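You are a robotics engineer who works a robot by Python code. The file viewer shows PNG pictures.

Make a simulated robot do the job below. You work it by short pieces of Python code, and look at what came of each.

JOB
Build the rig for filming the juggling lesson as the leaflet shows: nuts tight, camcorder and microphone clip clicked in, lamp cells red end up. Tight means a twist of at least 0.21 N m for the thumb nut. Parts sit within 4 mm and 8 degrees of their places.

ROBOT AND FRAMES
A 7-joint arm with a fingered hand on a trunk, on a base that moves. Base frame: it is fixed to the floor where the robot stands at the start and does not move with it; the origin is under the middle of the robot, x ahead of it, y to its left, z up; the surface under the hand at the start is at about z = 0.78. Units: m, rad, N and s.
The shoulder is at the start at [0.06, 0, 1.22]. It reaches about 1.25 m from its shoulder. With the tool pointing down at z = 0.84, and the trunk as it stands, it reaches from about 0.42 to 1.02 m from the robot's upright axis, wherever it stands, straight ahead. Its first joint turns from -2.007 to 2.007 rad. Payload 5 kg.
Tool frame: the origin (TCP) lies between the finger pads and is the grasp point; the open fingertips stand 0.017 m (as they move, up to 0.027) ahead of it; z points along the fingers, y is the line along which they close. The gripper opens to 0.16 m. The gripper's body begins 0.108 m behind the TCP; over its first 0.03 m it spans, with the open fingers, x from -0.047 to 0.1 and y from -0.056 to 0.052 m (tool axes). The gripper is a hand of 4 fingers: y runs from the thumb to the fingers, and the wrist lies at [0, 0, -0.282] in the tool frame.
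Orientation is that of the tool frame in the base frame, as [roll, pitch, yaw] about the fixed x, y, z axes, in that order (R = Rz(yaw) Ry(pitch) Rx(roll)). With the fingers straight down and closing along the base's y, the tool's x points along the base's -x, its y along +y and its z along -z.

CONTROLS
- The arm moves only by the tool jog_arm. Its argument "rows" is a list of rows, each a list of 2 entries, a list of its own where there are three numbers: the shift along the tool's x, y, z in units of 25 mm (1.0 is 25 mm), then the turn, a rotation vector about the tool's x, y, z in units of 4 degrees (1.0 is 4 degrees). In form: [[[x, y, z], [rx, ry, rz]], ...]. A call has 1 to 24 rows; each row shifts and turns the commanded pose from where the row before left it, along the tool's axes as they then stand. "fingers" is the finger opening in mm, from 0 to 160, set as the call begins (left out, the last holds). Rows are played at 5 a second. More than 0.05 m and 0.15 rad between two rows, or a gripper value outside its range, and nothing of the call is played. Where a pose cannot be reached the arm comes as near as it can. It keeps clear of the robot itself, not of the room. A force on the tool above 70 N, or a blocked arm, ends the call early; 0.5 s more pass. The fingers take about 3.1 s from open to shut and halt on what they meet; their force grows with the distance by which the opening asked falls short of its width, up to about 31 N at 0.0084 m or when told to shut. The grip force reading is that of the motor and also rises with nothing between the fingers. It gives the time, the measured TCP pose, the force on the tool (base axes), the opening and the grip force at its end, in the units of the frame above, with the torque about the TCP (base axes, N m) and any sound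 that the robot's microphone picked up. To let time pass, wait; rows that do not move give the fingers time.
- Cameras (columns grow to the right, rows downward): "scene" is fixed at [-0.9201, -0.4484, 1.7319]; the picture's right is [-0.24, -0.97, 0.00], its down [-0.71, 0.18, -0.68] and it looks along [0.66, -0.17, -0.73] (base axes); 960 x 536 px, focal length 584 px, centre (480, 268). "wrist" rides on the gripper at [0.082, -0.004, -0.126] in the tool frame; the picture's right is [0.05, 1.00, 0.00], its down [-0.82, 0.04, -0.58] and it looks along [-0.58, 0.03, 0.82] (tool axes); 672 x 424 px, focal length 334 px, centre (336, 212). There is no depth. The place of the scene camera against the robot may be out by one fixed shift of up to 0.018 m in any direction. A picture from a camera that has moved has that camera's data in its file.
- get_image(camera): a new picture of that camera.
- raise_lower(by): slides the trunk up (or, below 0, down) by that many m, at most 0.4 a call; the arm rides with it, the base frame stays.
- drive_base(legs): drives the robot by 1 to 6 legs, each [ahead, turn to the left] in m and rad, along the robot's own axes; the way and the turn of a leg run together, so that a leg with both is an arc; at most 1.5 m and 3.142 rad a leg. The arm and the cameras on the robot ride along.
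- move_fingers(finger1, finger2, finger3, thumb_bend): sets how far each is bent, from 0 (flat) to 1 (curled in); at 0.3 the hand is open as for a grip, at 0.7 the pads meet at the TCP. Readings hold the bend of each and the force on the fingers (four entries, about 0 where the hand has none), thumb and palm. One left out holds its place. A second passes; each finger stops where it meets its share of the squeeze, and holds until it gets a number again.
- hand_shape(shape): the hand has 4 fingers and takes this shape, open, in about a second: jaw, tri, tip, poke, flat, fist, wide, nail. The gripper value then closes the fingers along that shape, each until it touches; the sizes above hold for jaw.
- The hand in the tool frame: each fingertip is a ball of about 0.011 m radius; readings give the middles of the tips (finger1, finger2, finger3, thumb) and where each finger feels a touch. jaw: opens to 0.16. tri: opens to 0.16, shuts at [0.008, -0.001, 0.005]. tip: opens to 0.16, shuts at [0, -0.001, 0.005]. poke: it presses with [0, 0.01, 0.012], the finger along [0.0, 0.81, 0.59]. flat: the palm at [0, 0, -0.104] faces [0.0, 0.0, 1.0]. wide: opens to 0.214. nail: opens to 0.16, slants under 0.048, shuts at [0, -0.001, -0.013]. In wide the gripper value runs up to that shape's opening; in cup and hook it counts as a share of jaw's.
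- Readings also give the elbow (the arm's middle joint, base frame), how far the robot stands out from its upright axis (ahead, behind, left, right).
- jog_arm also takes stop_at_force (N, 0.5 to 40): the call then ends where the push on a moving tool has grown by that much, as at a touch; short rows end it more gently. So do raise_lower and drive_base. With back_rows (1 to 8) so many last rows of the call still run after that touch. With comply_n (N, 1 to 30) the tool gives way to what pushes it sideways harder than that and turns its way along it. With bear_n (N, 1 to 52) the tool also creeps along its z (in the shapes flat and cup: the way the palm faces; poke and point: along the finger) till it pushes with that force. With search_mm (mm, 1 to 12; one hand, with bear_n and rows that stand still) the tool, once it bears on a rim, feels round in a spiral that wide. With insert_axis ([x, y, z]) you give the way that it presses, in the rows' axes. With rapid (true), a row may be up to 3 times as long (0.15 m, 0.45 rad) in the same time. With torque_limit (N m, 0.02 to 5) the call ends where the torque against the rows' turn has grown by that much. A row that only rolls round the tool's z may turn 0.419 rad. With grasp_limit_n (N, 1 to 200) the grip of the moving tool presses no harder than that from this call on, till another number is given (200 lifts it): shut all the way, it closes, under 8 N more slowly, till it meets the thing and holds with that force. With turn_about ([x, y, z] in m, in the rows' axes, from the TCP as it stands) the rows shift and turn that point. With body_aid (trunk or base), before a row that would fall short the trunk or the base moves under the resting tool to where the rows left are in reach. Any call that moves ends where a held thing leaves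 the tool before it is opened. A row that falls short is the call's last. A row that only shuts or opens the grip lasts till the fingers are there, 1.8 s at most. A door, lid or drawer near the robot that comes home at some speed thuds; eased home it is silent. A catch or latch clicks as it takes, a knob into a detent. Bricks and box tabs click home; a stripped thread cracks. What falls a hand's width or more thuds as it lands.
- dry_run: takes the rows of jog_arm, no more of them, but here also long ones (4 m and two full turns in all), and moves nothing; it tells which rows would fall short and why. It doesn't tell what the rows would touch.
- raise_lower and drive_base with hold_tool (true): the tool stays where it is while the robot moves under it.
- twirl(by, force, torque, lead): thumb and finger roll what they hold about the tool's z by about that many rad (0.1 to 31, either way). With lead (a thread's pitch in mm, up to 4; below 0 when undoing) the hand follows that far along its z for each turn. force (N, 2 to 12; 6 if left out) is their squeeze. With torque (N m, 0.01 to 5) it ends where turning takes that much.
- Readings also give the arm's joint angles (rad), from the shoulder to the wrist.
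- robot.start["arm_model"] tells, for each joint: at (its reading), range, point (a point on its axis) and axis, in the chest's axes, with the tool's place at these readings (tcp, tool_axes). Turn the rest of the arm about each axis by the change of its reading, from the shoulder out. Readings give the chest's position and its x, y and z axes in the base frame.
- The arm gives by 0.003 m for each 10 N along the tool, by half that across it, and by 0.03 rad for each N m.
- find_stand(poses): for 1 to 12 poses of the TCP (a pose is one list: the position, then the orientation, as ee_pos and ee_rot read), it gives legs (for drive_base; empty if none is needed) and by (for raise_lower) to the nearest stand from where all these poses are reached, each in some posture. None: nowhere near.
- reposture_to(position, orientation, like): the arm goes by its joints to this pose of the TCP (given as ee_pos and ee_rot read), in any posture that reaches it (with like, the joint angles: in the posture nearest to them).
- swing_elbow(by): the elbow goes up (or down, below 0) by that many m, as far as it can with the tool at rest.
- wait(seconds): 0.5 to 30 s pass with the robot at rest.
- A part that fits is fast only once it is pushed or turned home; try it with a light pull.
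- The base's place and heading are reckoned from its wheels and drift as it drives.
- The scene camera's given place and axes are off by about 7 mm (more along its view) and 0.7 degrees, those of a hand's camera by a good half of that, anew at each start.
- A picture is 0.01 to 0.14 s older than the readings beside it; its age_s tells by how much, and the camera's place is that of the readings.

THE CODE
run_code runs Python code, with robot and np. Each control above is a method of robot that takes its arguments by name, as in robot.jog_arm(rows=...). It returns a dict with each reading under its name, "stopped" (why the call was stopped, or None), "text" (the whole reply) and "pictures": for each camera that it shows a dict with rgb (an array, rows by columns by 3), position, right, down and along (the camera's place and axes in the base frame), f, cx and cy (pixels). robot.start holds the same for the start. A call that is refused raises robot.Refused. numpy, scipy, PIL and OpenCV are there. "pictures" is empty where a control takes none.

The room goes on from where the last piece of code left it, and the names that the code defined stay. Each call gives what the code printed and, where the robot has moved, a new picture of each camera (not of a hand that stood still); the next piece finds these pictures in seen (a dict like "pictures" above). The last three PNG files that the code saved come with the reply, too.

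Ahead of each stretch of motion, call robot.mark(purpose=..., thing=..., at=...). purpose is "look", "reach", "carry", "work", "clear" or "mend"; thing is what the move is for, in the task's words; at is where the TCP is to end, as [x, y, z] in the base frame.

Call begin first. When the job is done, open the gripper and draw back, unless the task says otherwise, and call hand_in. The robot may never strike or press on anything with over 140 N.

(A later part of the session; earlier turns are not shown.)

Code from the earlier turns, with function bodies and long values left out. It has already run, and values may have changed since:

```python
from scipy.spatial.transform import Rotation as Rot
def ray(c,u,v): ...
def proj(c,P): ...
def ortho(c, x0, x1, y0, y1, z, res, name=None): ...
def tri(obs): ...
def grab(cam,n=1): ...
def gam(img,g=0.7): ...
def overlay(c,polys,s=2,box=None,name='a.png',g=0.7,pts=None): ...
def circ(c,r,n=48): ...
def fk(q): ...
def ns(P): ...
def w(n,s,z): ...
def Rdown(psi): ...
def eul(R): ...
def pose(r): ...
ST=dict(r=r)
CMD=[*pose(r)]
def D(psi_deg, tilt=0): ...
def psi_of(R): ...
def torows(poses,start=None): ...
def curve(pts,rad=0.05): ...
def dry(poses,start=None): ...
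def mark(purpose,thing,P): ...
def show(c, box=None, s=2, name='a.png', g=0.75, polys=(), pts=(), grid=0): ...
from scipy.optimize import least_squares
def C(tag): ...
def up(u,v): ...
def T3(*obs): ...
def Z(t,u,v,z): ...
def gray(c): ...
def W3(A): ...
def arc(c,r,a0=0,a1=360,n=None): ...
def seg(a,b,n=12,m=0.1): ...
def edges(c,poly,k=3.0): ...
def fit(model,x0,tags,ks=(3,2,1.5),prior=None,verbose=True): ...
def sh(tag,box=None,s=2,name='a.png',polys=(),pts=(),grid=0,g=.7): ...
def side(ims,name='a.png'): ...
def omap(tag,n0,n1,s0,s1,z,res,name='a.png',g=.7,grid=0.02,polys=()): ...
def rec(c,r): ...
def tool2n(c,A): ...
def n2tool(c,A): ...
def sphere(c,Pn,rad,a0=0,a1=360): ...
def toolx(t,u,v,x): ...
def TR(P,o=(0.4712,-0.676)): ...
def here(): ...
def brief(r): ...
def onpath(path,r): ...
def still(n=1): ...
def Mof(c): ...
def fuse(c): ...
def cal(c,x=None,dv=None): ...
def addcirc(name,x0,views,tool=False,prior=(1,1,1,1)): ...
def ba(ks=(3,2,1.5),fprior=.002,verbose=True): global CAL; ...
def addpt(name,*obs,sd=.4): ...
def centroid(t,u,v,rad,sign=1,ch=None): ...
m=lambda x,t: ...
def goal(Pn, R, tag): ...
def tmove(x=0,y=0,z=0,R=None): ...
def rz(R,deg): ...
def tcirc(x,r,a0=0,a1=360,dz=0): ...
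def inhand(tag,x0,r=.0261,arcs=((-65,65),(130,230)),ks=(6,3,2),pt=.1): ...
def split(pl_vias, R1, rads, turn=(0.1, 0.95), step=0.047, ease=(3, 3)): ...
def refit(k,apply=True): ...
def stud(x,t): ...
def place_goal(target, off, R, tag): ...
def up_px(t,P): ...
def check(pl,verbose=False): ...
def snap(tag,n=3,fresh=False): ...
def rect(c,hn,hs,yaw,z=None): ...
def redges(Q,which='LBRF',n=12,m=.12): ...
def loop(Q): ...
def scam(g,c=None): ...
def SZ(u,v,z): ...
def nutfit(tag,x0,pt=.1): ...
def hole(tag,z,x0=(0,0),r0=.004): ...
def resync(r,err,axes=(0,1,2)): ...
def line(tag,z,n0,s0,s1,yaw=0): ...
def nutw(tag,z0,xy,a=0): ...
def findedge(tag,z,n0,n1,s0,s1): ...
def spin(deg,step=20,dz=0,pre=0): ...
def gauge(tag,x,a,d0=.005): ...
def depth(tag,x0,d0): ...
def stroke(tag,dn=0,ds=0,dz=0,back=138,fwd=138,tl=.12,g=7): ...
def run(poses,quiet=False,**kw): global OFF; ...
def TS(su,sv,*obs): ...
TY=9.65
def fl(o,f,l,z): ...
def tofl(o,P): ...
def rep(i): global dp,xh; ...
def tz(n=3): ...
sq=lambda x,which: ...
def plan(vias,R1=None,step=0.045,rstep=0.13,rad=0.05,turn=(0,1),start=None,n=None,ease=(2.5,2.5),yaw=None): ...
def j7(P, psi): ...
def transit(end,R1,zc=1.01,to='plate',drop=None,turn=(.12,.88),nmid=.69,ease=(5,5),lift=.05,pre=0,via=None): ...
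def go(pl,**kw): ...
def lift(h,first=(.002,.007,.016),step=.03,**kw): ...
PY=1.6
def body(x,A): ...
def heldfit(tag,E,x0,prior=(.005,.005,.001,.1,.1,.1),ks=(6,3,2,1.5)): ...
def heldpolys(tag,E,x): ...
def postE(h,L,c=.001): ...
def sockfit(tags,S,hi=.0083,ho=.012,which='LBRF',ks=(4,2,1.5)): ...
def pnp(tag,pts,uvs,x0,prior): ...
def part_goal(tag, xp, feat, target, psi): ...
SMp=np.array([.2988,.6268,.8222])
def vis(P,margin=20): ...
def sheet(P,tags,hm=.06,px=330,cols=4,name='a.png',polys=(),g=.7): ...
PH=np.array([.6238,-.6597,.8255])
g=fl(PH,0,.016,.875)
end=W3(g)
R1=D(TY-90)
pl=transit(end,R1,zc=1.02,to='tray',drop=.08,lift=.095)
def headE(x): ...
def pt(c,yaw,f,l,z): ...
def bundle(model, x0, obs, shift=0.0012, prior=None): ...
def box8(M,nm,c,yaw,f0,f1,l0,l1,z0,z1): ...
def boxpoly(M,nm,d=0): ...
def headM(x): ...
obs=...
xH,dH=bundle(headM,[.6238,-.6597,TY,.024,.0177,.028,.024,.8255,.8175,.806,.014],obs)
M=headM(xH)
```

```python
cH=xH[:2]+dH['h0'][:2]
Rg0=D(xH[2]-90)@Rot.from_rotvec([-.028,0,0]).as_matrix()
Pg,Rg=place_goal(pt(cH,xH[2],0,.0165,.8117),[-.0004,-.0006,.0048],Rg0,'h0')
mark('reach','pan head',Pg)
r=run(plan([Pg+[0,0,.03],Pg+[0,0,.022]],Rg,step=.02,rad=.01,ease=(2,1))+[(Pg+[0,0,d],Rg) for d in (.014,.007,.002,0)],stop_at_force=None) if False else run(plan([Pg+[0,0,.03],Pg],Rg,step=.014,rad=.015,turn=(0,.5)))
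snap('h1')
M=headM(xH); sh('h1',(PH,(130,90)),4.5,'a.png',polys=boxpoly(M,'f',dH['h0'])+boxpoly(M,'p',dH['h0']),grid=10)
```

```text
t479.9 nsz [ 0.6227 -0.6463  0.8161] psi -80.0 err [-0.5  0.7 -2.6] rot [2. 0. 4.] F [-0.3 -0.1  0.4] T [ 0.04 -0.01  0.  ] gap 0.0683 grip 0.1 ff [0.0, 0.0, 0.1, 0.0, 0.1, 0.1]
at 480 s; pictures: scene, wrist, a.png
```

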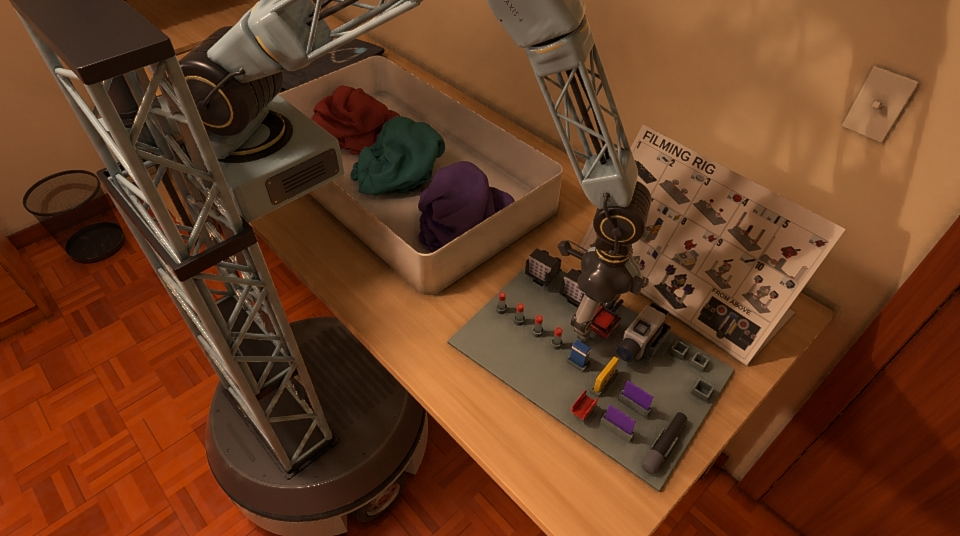

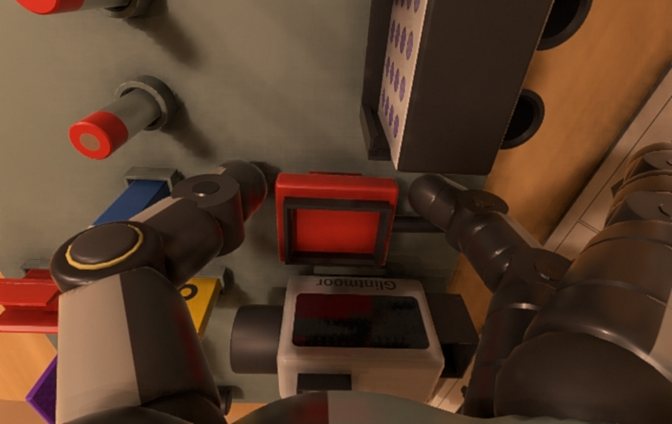

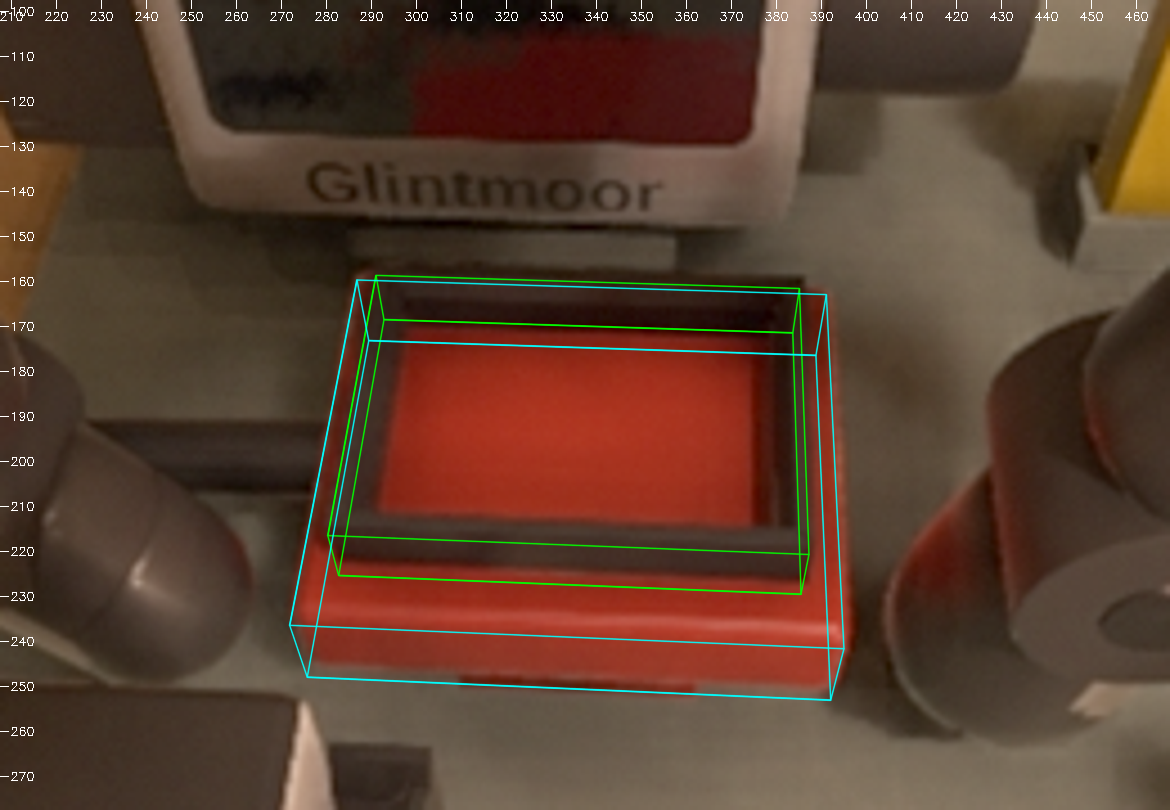

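```python
obs+=[('h1','fBR1',291.3,156.8),('h1','fFR1',386.3,159),('h1','fBL1',281,213.5),('h1','fFL1',388.3,217.3),('h1','fFL0',386.5,226.7),('h1','pBL1',272.5,233),('h1','pFL1',396.7,238),('h1','pFL0',393.5,250),('h1','pBL0',276,245.3)]
xH,dH=bundle(headM,xH,obs)
M=headM(xH); k=C('h1')
for nm in ('pFL1','pFL0','pBL1','pBL0'): print(nm,n2tool(k,M[nm]+dH['h1']))
print('centre',n2tool(k,np.r_[xH[:2],(xH[8]+xH[9])/2]+dH['h1']), ST['r']['fingertips'])
```

```text
x [ 0.6246 -0.6608 10.1829  0.0235  0.0175  0.0276  0.0236  0.825   0.8178  0.8071  0.0144] 
sd [0.0007 0.0006 0.1085 0.0001 0.0001 0.0001 0.0001 0.0004 0.0004 0.0005 0.0003] 
shifts {'h0': [1.0, -0.6, -1.3], 'h1': [0.7, -1.4, 0.0], 't0': [-1.2, 0.8, 1.0], 't2': [-0.5, 1.1, -0.3]} rms px 0.36
pFL1 [ 0.0074 -0.0276 -0.0024]
pFL0 [ 0.0073 -0.0278  0.0083]
pBL1 [ 0.0075  0.0276 -0.0012]
pBL0 [0.0075 0.0274 0.0096]
centre [-0.0161 -0.      0.0035] [[0.03, 0.1251, -0.0152], [-0.0004, 0.0433, 0.0057], [-0.0302, 0.125, -0.0153], [-0.0002, -0.0464, 0.0043]]
at 480 s; pictures: none, as the robot has not moved
```

```python
mark('carry','pan head',CMD[0]+[0,0,.07])
r=run([(CMD[0]+[0,0,.0012],CMD[1])]*2,fingers=0,grasp_limit_n=20)
snap('h2')
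r=lift(.07)
snap('h3')
side([sh(t,(250,130,420,290),4,None,grid=10) for t in ('h2','h3')])
```

```text
t480.8 nsz [ 0.6222 -0.6461  0.8167] psi -80.0 err [-1.   1.  -3.2] rot [2. 0. 4.] F [-0.   0.6  0.2] T [0.01 0.02 0.02] gap 0.0538 grip 7.1 ff [0.1, 1.3, 0.1, 0.0, 1.7, 0.0]
   > touch: [-, [0.0001, 0.0271, 0.0058], -, [0.0001, -0.0288, 0.0042]]
t482.5 nsz [ 0.6236 -0.6469  0.8857] psi -79.9 err [ 0.4  0.2 -4.2] rot [2. 0. 2.] F [ 0.5  0.5 -1.1] T [0.   0.01 0.02] gap 0.051 grip 19.7 ff [0.1, 18.8, 0.0, 0.0, 18.7, 0.0]
   > touch: [-, [-0.0008, 0.0272, 0.0056], -, [0.0012, -0.029, 0.0036]]
at 482 s; pictures: scene, wrist, a.png
```

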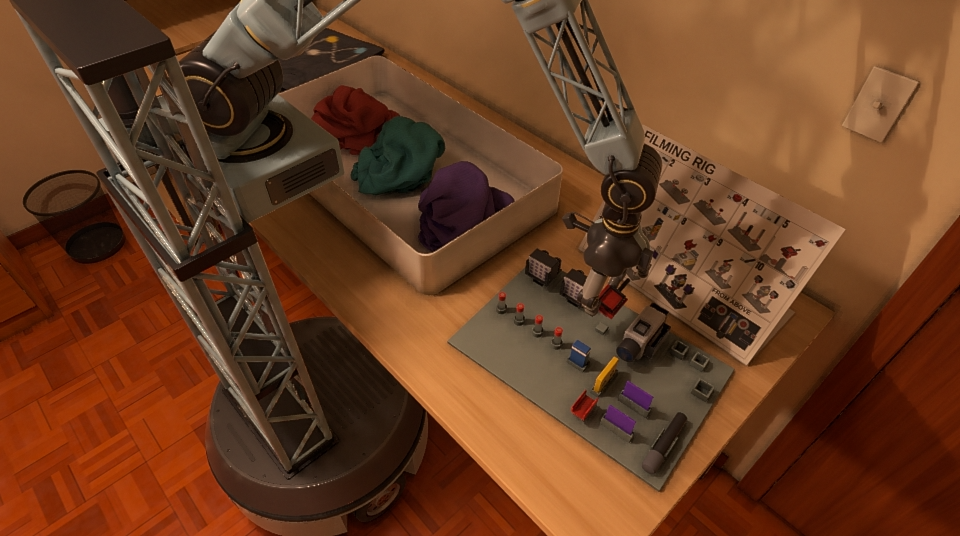

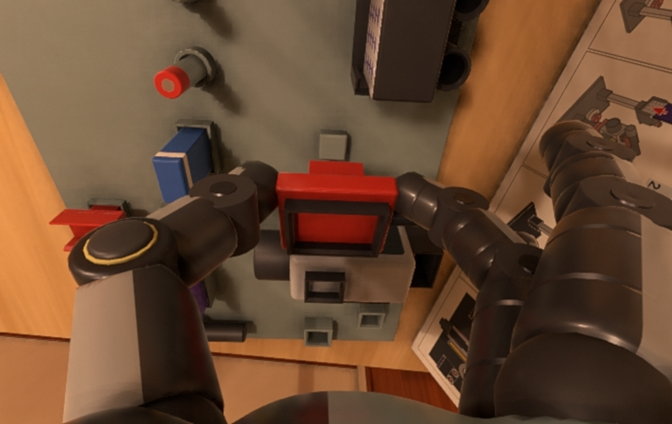

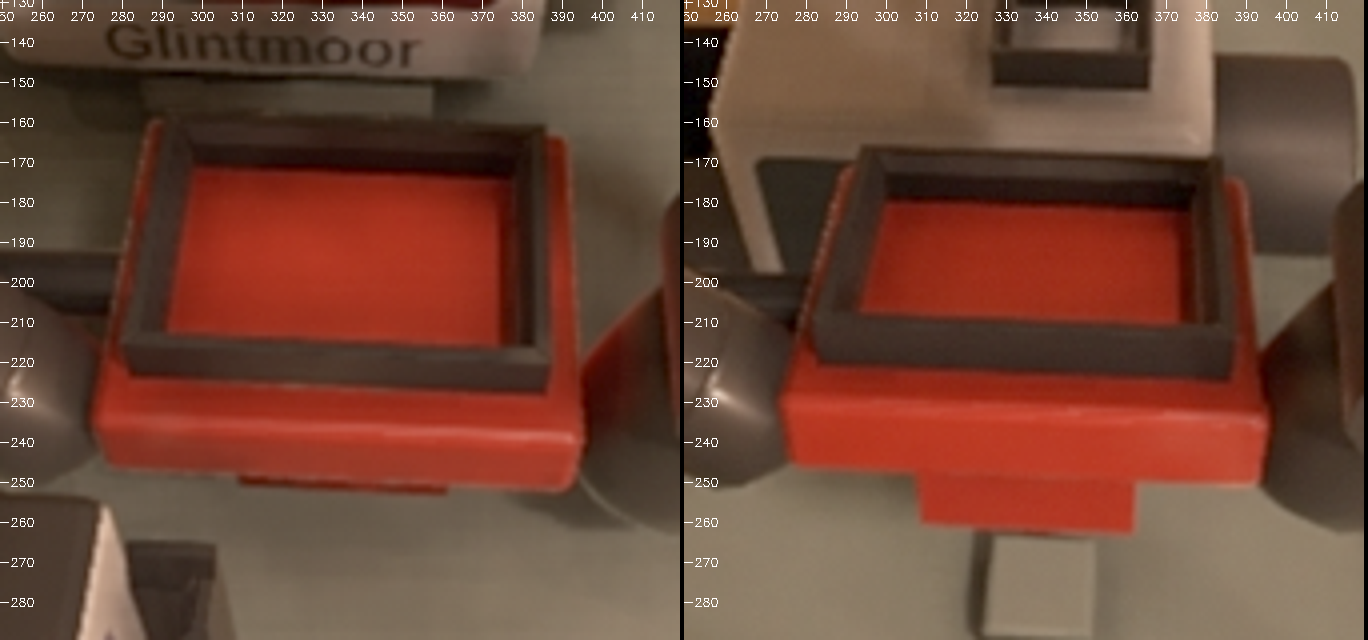

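```python
def partpts(M,c,yaw,z0):
    # model points in part axes: x = left, y = back, z = down (the tool's axes at psi = yaw-90), origin (c,z0)
    a=np.radians(yaw); out={}
    for k,p in M.items():
        d=p-np.r_[c[:2],z0]; f=d[0]*np.cos(a)+d[1]*np.sin(a); l=-d[0]*np.sin(a)+d[1]*np.cos(a); out[k]=np.array([l,f,-d[2]])
    return out
HP=partpts(headM(xH),xH,xH[2],(xH[8]+xH[9])/2)
def hp(tag,Pd,obs,x0,prior=(.01,.005,.01,.2,.5,.2)): return pnp(tag,[Pd[o[0]] for o in obs],[o[1:] for o in obs],x0,prior)
xh3=hp('h3',HP,[('fBR1',293.5,165.7),('fFR1',384,168.5),('fBL1',281.8,207),('fFL1',387,210.7),('fFL0',386,224.5),('fBL0',282.5,220),('pBL1',273.3,228.5),('pFL1',395.8,233.5),('pFL0',394,251),('pBL0',275.5,245.5),('sBL0',308.7,259.7),('sFL0',361.7,262.3)],[-.016,0,.005,.02,.25,0])
k=C('h3'); Mh={n:tool2n(k,body(xh3,p)) for n,p in HP.items()}
sh('h3',(250,130,420,290),5,'a.png',polys=boxpoly(Mh,'f')+boxpoly(Mh,'p')+boxpoly(Mh,'s'),grid=10)
print(np.degrees(xh3[3:]))
```

```text
pnp [-0.016   0.      0.0083  0.0246  0.2524  0.0009] [-0.6  0.2  0.3  0.2 -0.2 -0.9 -0.5 -1.1  0.1  0.8 -1.1  0.2  1.1  0.  -0.2  0.1  0.7  0.9  0.4  0.4  0.7 -0.5 -0.7 -0.3]
[ 1.409  14.4641  0.0528]
at 482 s; pictures: a.png
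```

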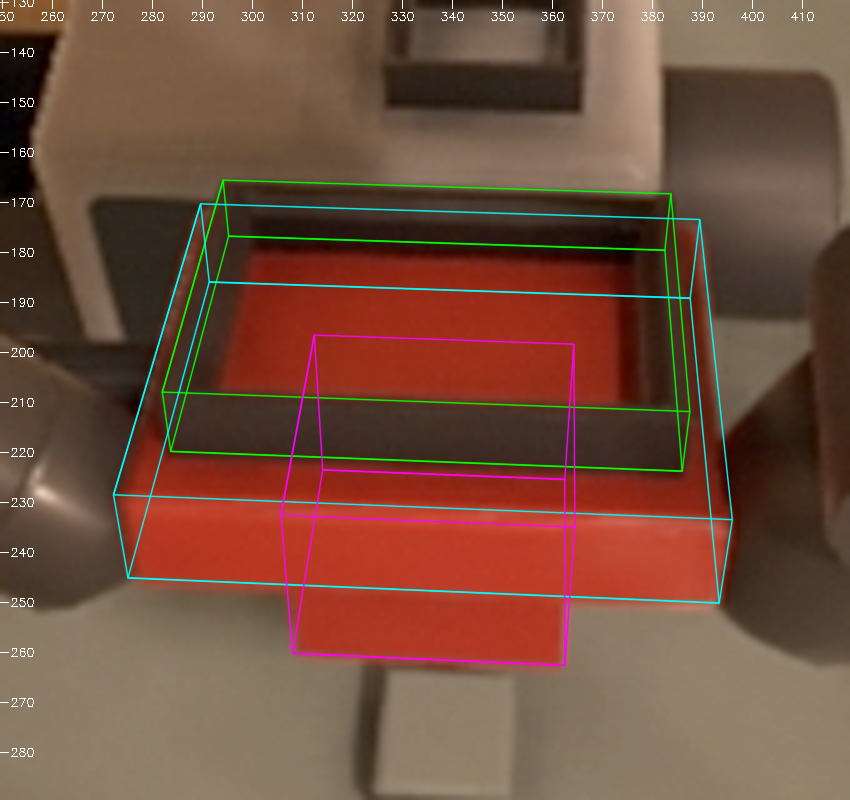

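```python
x=fit(lambda x,t:redges(rect([x[0],x[1],.8905],x[2],x[2],PY)),[.2985,.627,.0092],['k5'])
TK=np.array([x[0],x[1],.8905])
sb=[0,0,HP['sFL0'][2]]; print(sb)
R1=D(PY-90)@Rot.from_rotvec(xh3[3:]).as_matrix().T
end=W3(TK+[0,-.022,.028])-R1@body(xh3,sb); print(ns(end))
mark('carry','pan head',end)
r=go(transit(end,R1,zc=1.03,to='plate',drop=.06,lift=.02))
snap('h4')
k=C('h4'); Mh={n:tool2n(k,body(xh3,p)) for n,p in HP.items()}
sh('h4',(250,130,420,350),4.5,'a.png',polys=boxpoly(Mh,'f')+boxpoly(Mh,'p')+boxpoly(Mh,'s')+[loop(rect(TK,.01,.01,PY))],grid=10)
```

```text
fit [0.2985 0.6272 0.0091] sd [0.     0.0001 0.    ] rms 0.44
[0, 0, np.float64(0.025649877017824063)]
[0.2978 0.6227 0.9482]
yaw -9, j7 -70 -> 84
t488.4 nsz [0.2975 0.6244 0.9439] psi -88.7 err [-0.3  1.6 -4.3] rot [ 4. -2.  4.] F [-0.3  0.7  0. ] T [-0.02  0.03  0.02] gap 0.0504 grip 19.7 ff [0.0, 17.4, 0.1, 0.1, 17.4, 0.1]
   > touch: [-, [0.0001, 0.0286, 0.0061], -, [-0.0005, -0.0279, 0.0035]]
   joints [-1.354, 0.913, 0.178, 1.405, -0.202, 1.096, 1.621]
at 488 s; pictures: scene, wrist, a.png
```

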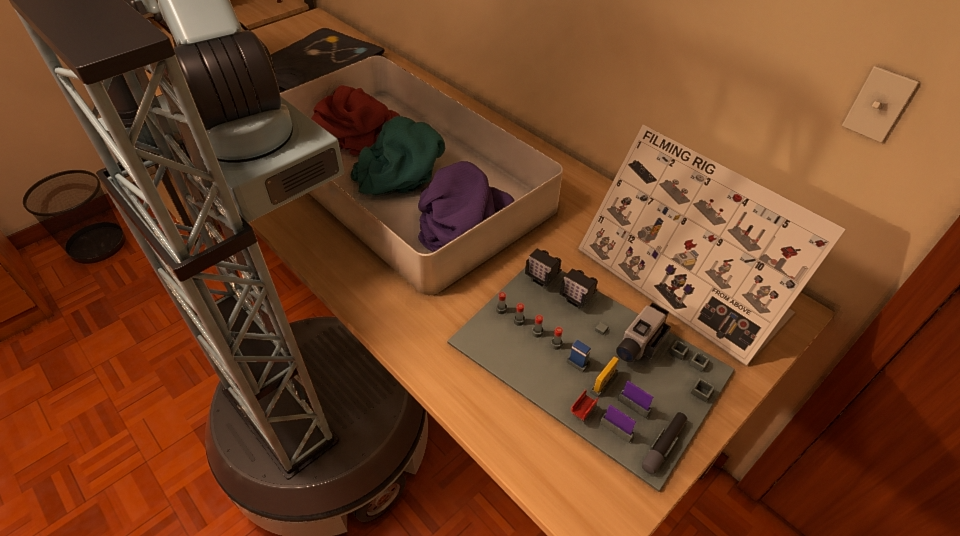

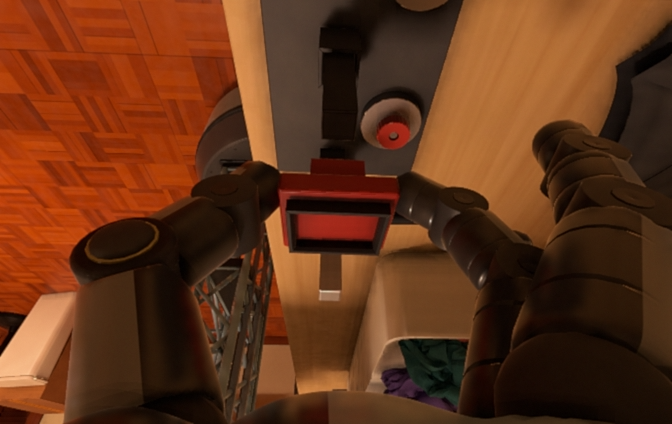

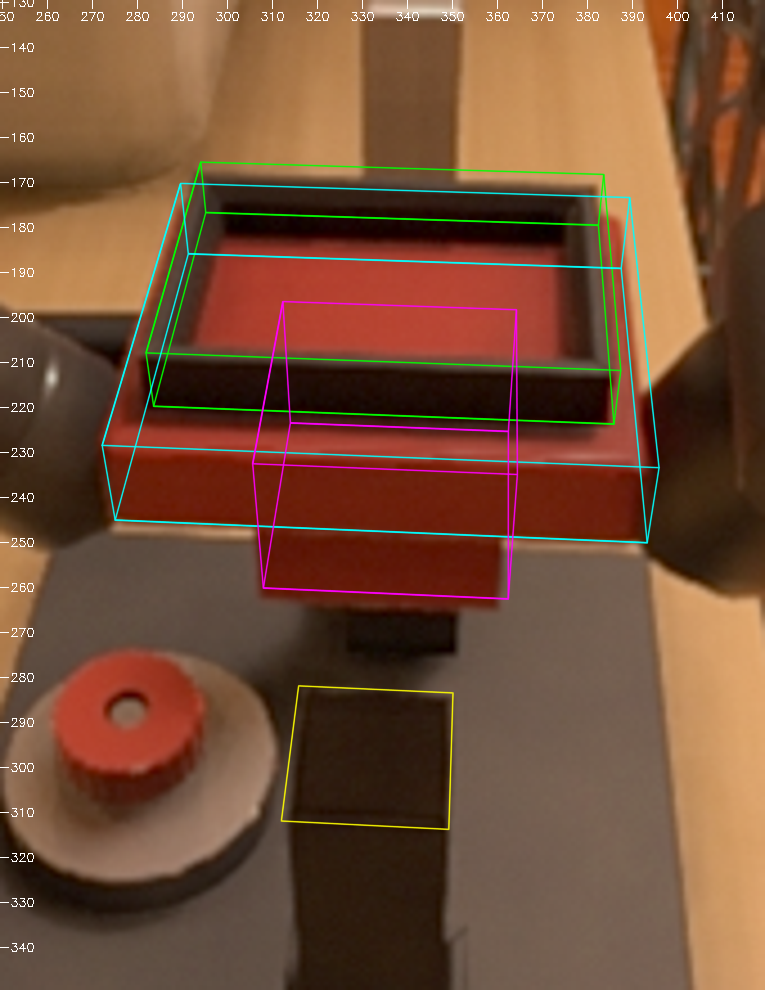

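```python
ob4=[('fBR1',292.5,168),('fFR1',382.3,170.8),('fBL1',280.5,207.3),('fFL1',385,210.3),('fFL0',384.5,225.5),('fBL0',281.3,221.8),('pBL1',272,228.5),('pFL1',394,233.3),('pFL0',392.5,251.5),('pBL0',274.3,246.5),('sBL0',307,262.3),('sFL0',360.3,265)]
xh4=hp('h4',HP,ob4,xh3); print(np.degrees(xh4[3:]))
x=fit(lambda x,t:redges(rect([x[0],x[1],.8905],x[2],x[2],PY),'LBR'),[.2985,.627,.0098],['h4'],prior=[1,1,.0002])
k=C('h4'); Mh={n:tool2n(k,body(xh4,p)) for n,p in HP.items()}
sh('h4',(260,150,410,330),6,'a.png',polys=boxpoly(Mh,'f')+boxpoly(Mh,'p')+boxpoly(Mh,'s')+[loop(rect([x[0],x[1],.8905],.01,.01,PY))],grid=10,g=.5)
print(tool2n(k,body(xh4,sb)))
```

```text
pnp [-0.0155  0.0007  0.0094  0.0262  0.2927 -0.0013] [-0.5 -0.3  0.5  0.  -0.2 -1.  -0.7 -1.6  0.2  1.3 -1.   1.3  1.2 -0.4 -0.3 -0.1  0.6  0.7  0.7  0.4  0.4 -0.3 -0.9  0.1]
[ 1.5035 16.7683 -0.0727]
fit [0.2984 0.6271 0.0091] sd [0.0001 0.0001 0.0001] rms 0.43
[0.2981 0.6082 0.9129]
at 488 s; pictures: a.png
```

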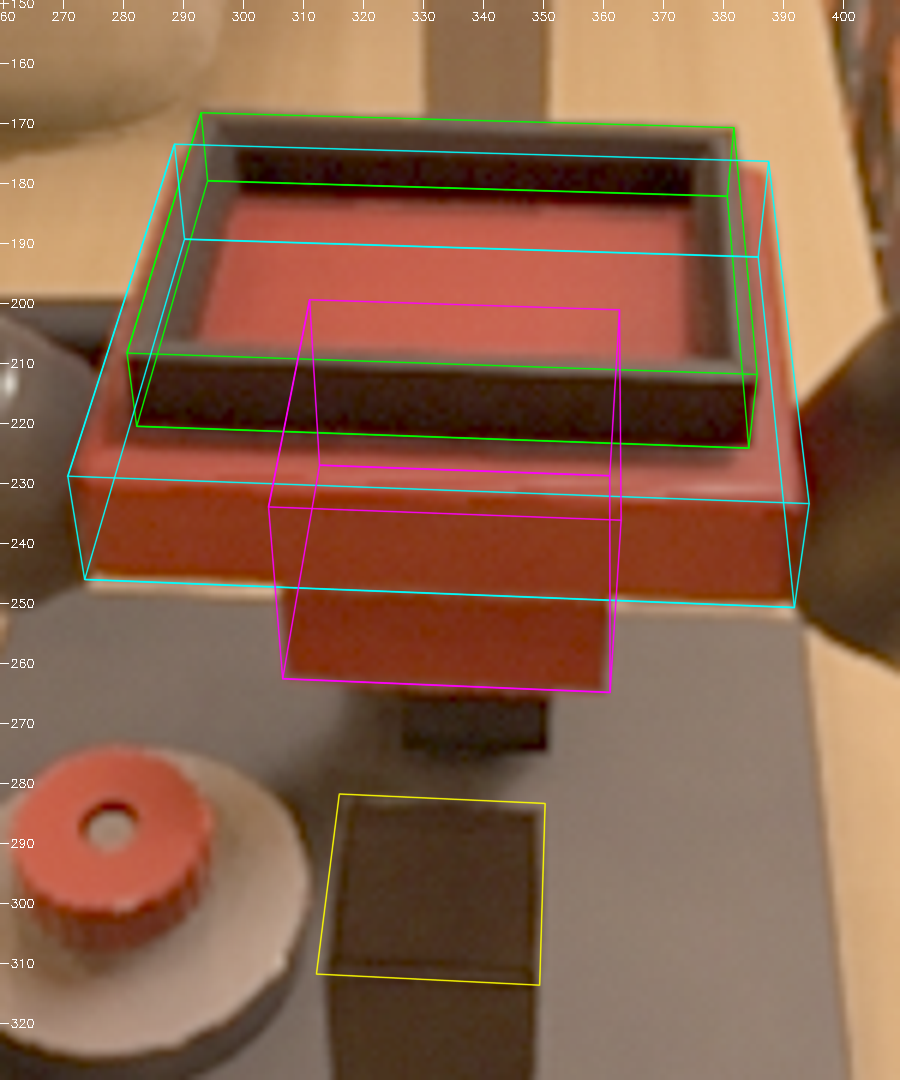

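```python
TK=np.array([.2984,.6272,.8905])
xh4b=xh4.copy(); xh4b[4]+=np.radians(.8); xh4b[:3]+=body(xh4,HP['sFL0']*[1,0,1])-body(xh4b,HP['sFL0']*[1,0,1])
Pg,Rg=part_goal('h4',xh4b,sb,TK+[0,0,.005],PY-90)
mark('carry','pan head',Pg+[0,0,-.025])
r=run(plan([Pg+[0,0,.008],Pg],Rg,step=.012,rad=.006),grasp_limit_n=26)
snap('h5')
k=C('h5'); Mh={n:tool2n(k,body(xh4b,p)) for n,p in HP.items()}
sh('h5',(260,150,410,330),6,'a.png',polys=boxpoly(Mh,'f')+boxpoly(Mh,'p')+boxpoly(Mh,'s')+[loop(rect(TK,.01,.01,PY))],grid=10,g=.5)
print(tool2n(k,body(xh4b,sb)))
```

```text
t490.4 nsz [0.2987 0.645  0.9254] psi -88.5 err [ 0.8  1.7 -4.7] rot [ 2.  1. -1.] F [-0.9  0.4 -2. ] T [ 0.01 -0.05 -0.01] gap 0.0498 grip 26.0 ff [0.0, 23.8, 0.0, 0.0, 23.9, 0.0]
   > touch: [-, [-0.0003, 0.0271, 0.0062], -, [0.0005, -0.0276, 0.0038]]
[0.3002 0.6272 0.8954]
at 490 s; pictures: scene, wrist, a.png
```

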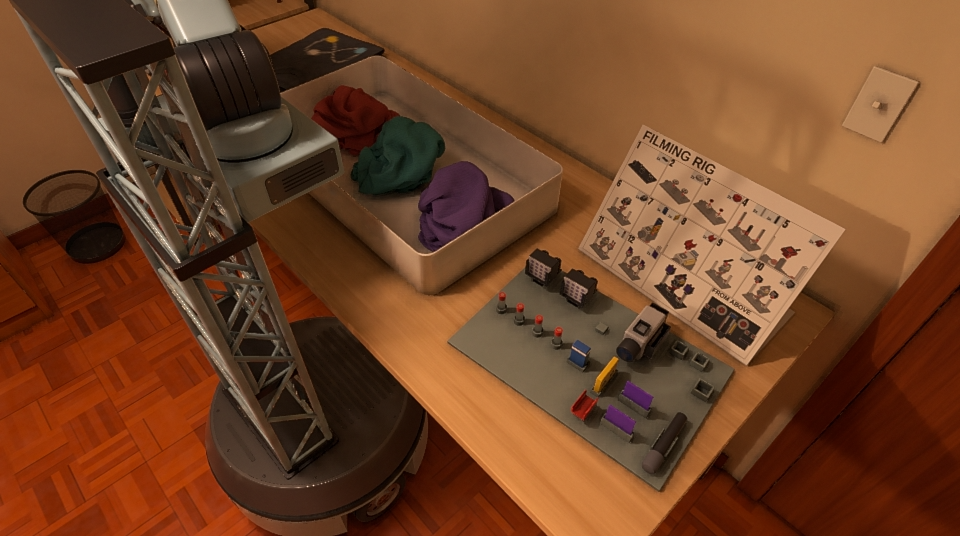

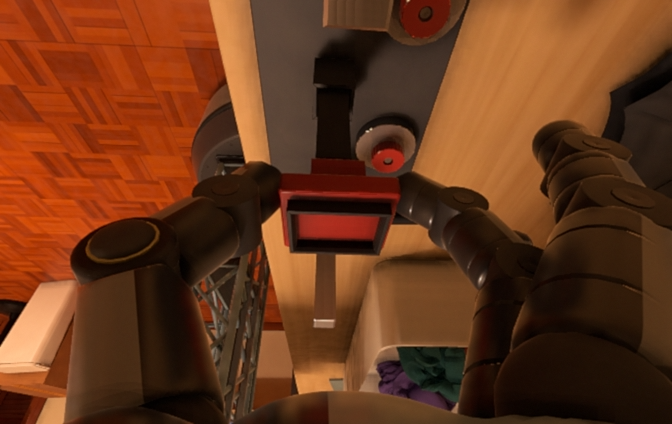

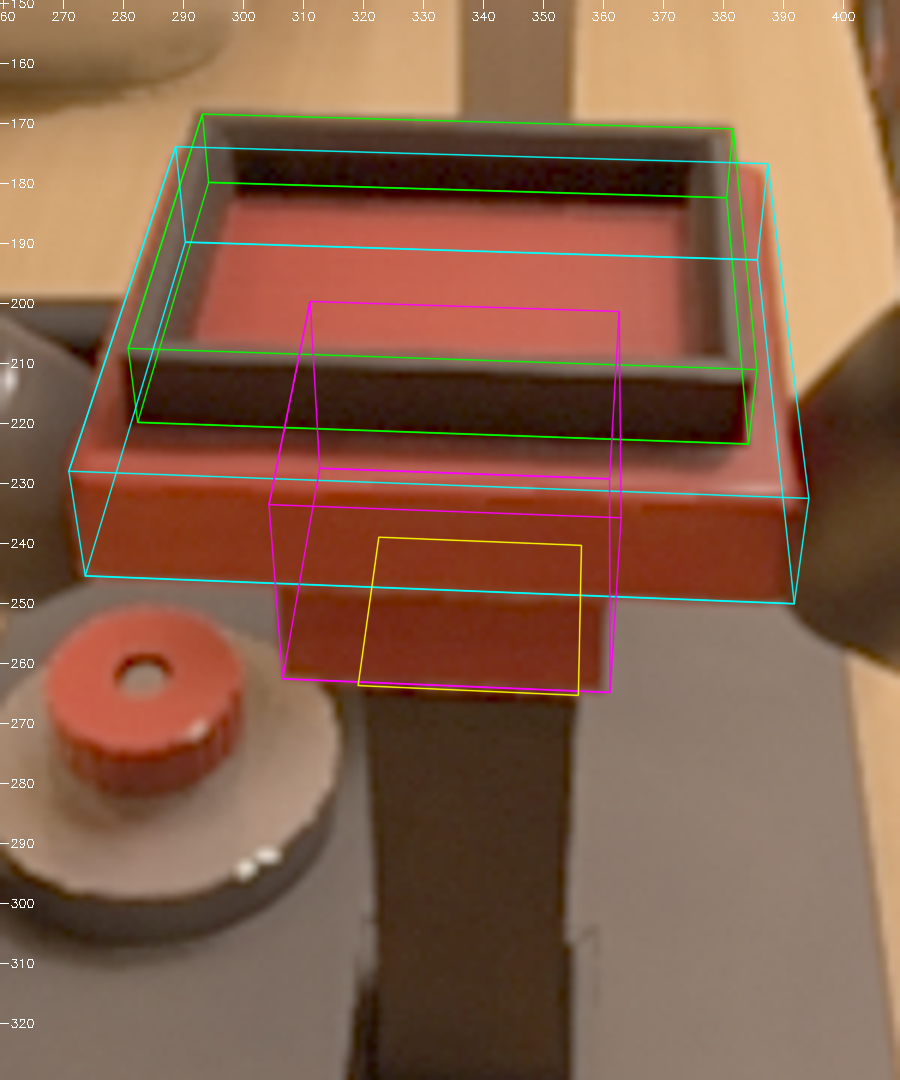

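```python
print(Z('h5',358.7,304.3,.8222), pt(SMp,PY,-.014,-.014,.8222))
P0=CMD[0]+W3([-.0022,0,0]); R=CMD[1]
r=run([(P0+[0,0,-d],R) for d in (.001,.003,.006,.009,.012,.016,.020,.024,.028)],stop_at_force=4)
snap('h6')
k=C('h6'); Mh={n:tool2n(k,body(xh4b,p)) for n,p in HP.items()}
sh('h6',(260,150,410,330),5,'a.png',polys=boxpoly(Mh,'f')+boxpoly(Mh,'p')+boxpoly(Mh,'s')+[loop(rect(TK,.01,.01,PY))],grid=10,g=.5)
print(tool2n(k,body(xh4b,sb)))
```

```text
[0.2849 0.6108 0.8222] [0.2852 0.6124 0.8222]
t493.0 nsz [0.2963 0.6438 0.9007] psi -88.5 err [ 0.6  0.5 -4.7] rot [ 0.  1. -1.] F [-0.9 -0.1  1.7] T [-0.01 -0.   -0.01] gap 0.0499 grip 25.9 ff [0.0, 24.4, 0.0, 0.0, 24.5, 0.0]
   > touch: [-, [0.0003, 0.0279, 0.0053], -, [0.0005, -0.0283, 0.004]]
   > stopped in row 9: the force on the tool changed by as much as was asked; the commanded pose now lies on the row's line, as far along as the tool got
[0.2983 0.6259 0.8705]
at 493 s; pictures: scene, wrist, a.png
```

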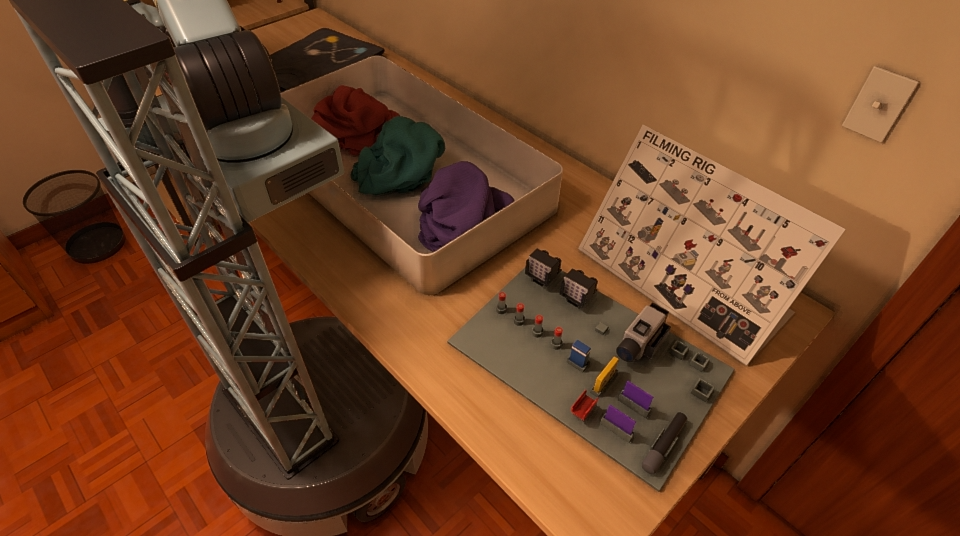

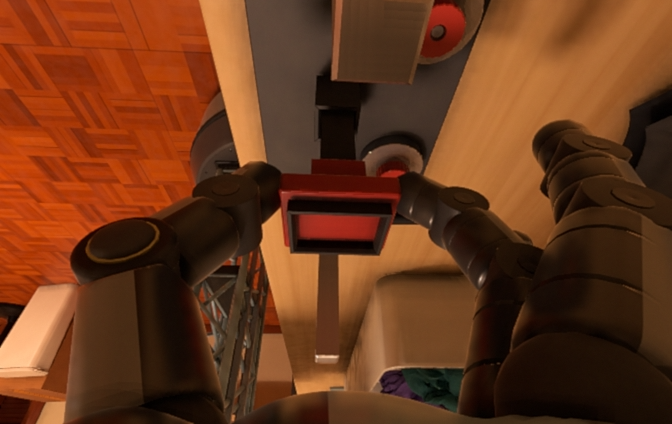

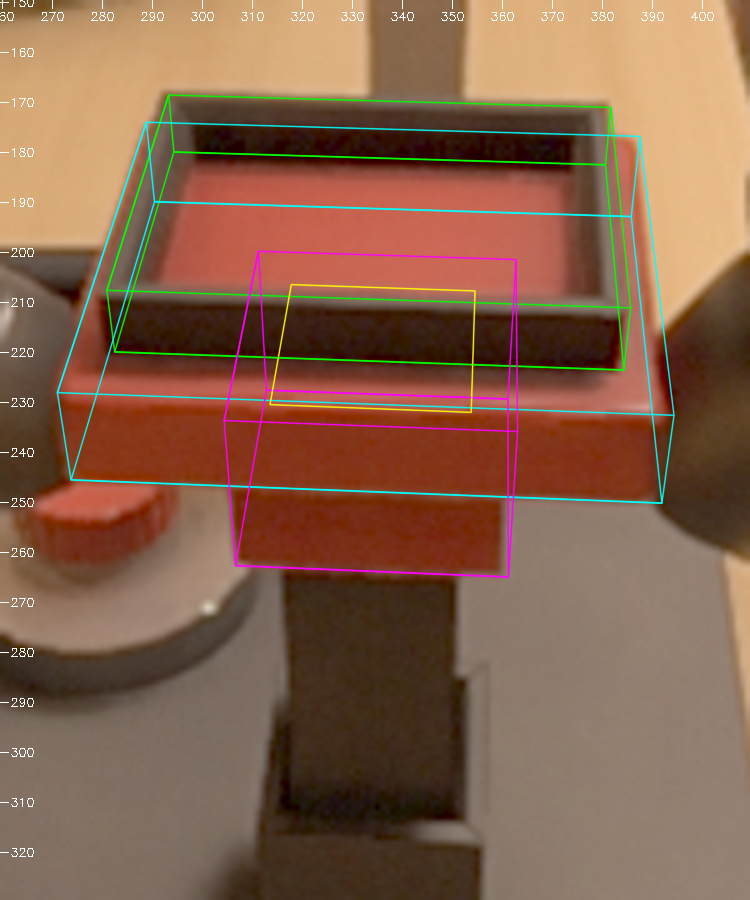

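```python
mark('clear','pan head',CMD[0]+[0,0,.05])
r=run(still(2),fingers=70)
snap('h7')
sheet([.66,-.735,.83],['t0','t1','t2','h0','h1','h3','a1','b0','b1','k0','k1','k2'],hm=.085,px=400,name='a.png')
```

```text
t494.8 nsz [0.2962 0.644  0.9004] psi -88.5 err [ 0.5  0.6 -5. ] rot [ 2.  1. -1.] F [ 0.7  0.9 -1.3] T [-0.01  0.02 -0.01] gap 0.0699 grip 0.1 ff [0.0, 0.0, 0.1, 0.1, 0.0, 0.1]
   > mean force: [0.15, 0.21, 0.62]
at 495 s; pictures: scene, wrist, a.png
```

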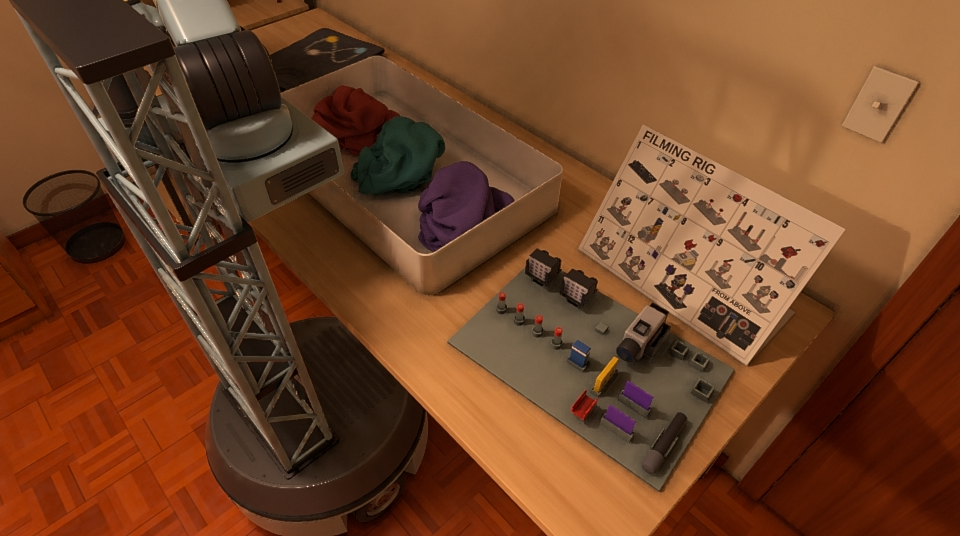

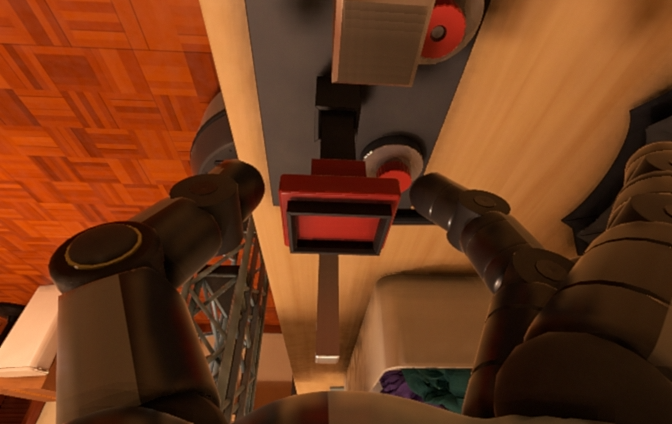

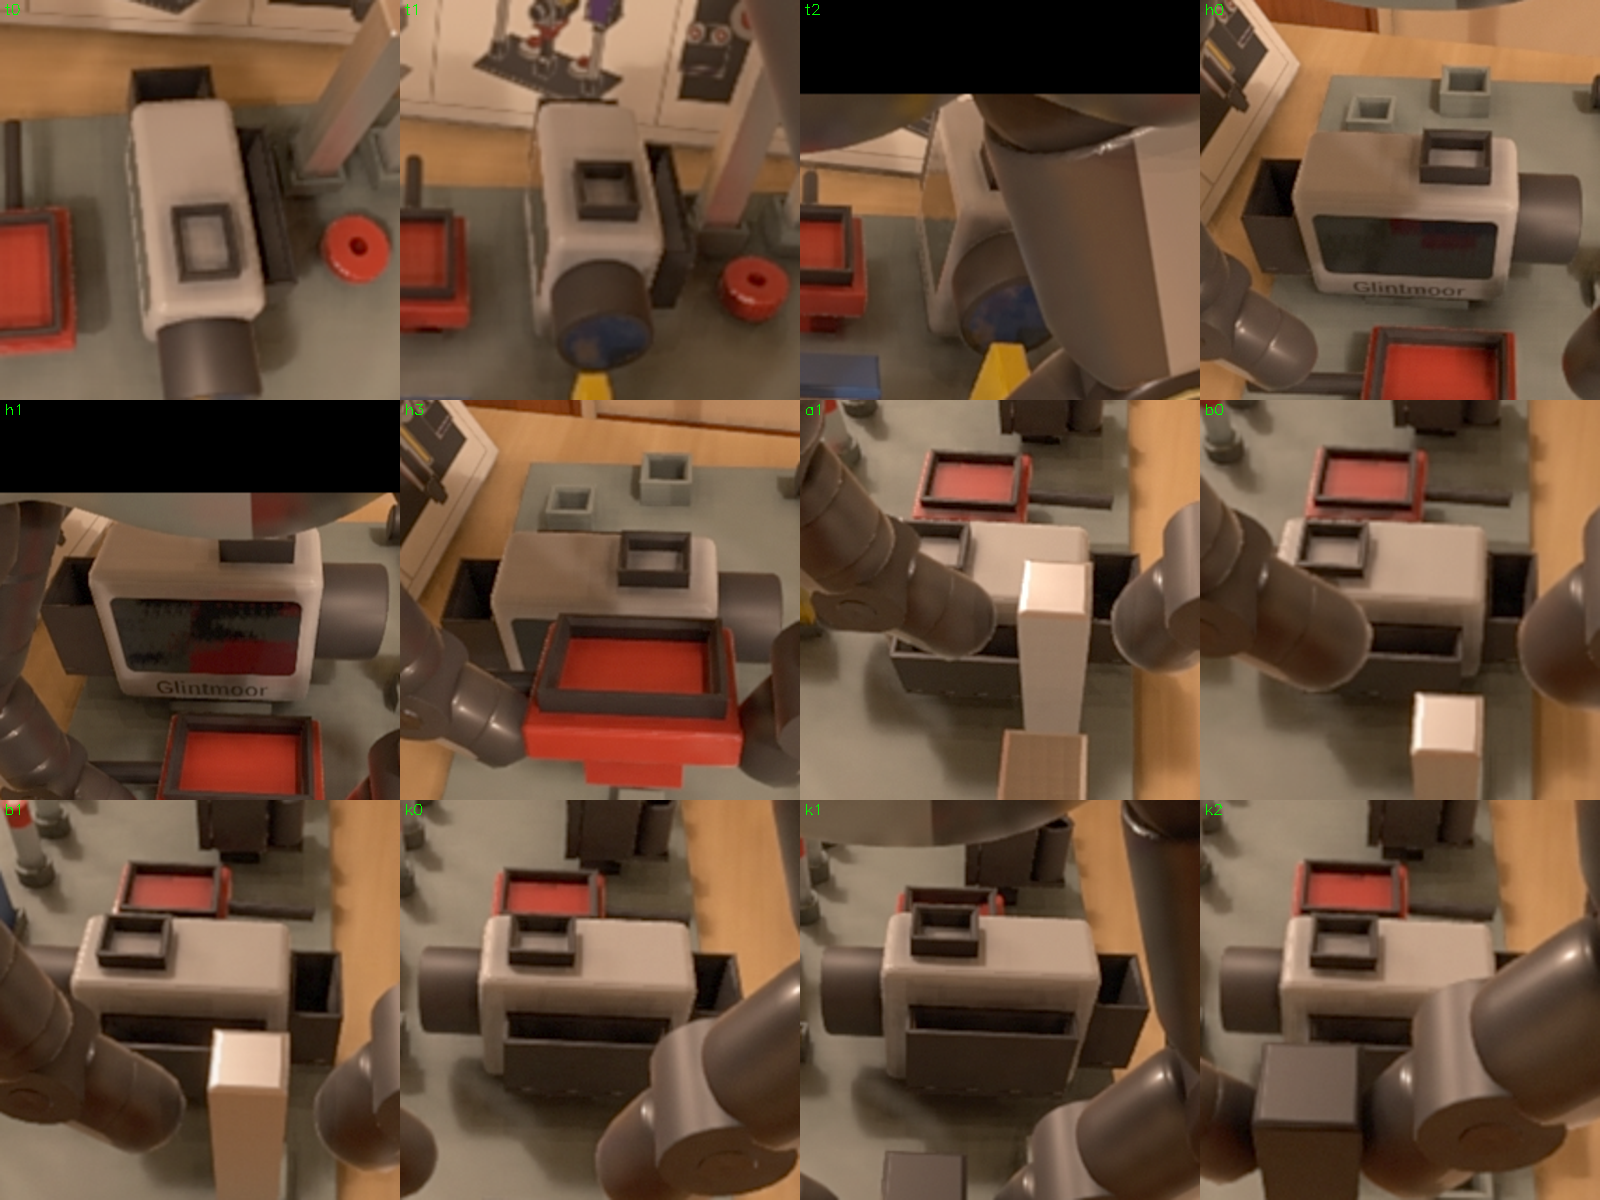

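```python
sh('h0',(210,85,430,215),6,'a.png',grid=10)
sh('k1',(270,45,470,175),6.5,'b.png',grid=10)
side([sh('t0',(np.array([.655,-.735,.84]),(48,88)),5.5,None,grid=10),sh('t1',(np.array([.655,-.735,.835]),(48,70)),7,None,grid=10)],'c.png')
```

```text
at 495 s; pictures: a.png, b.png, c.png
```

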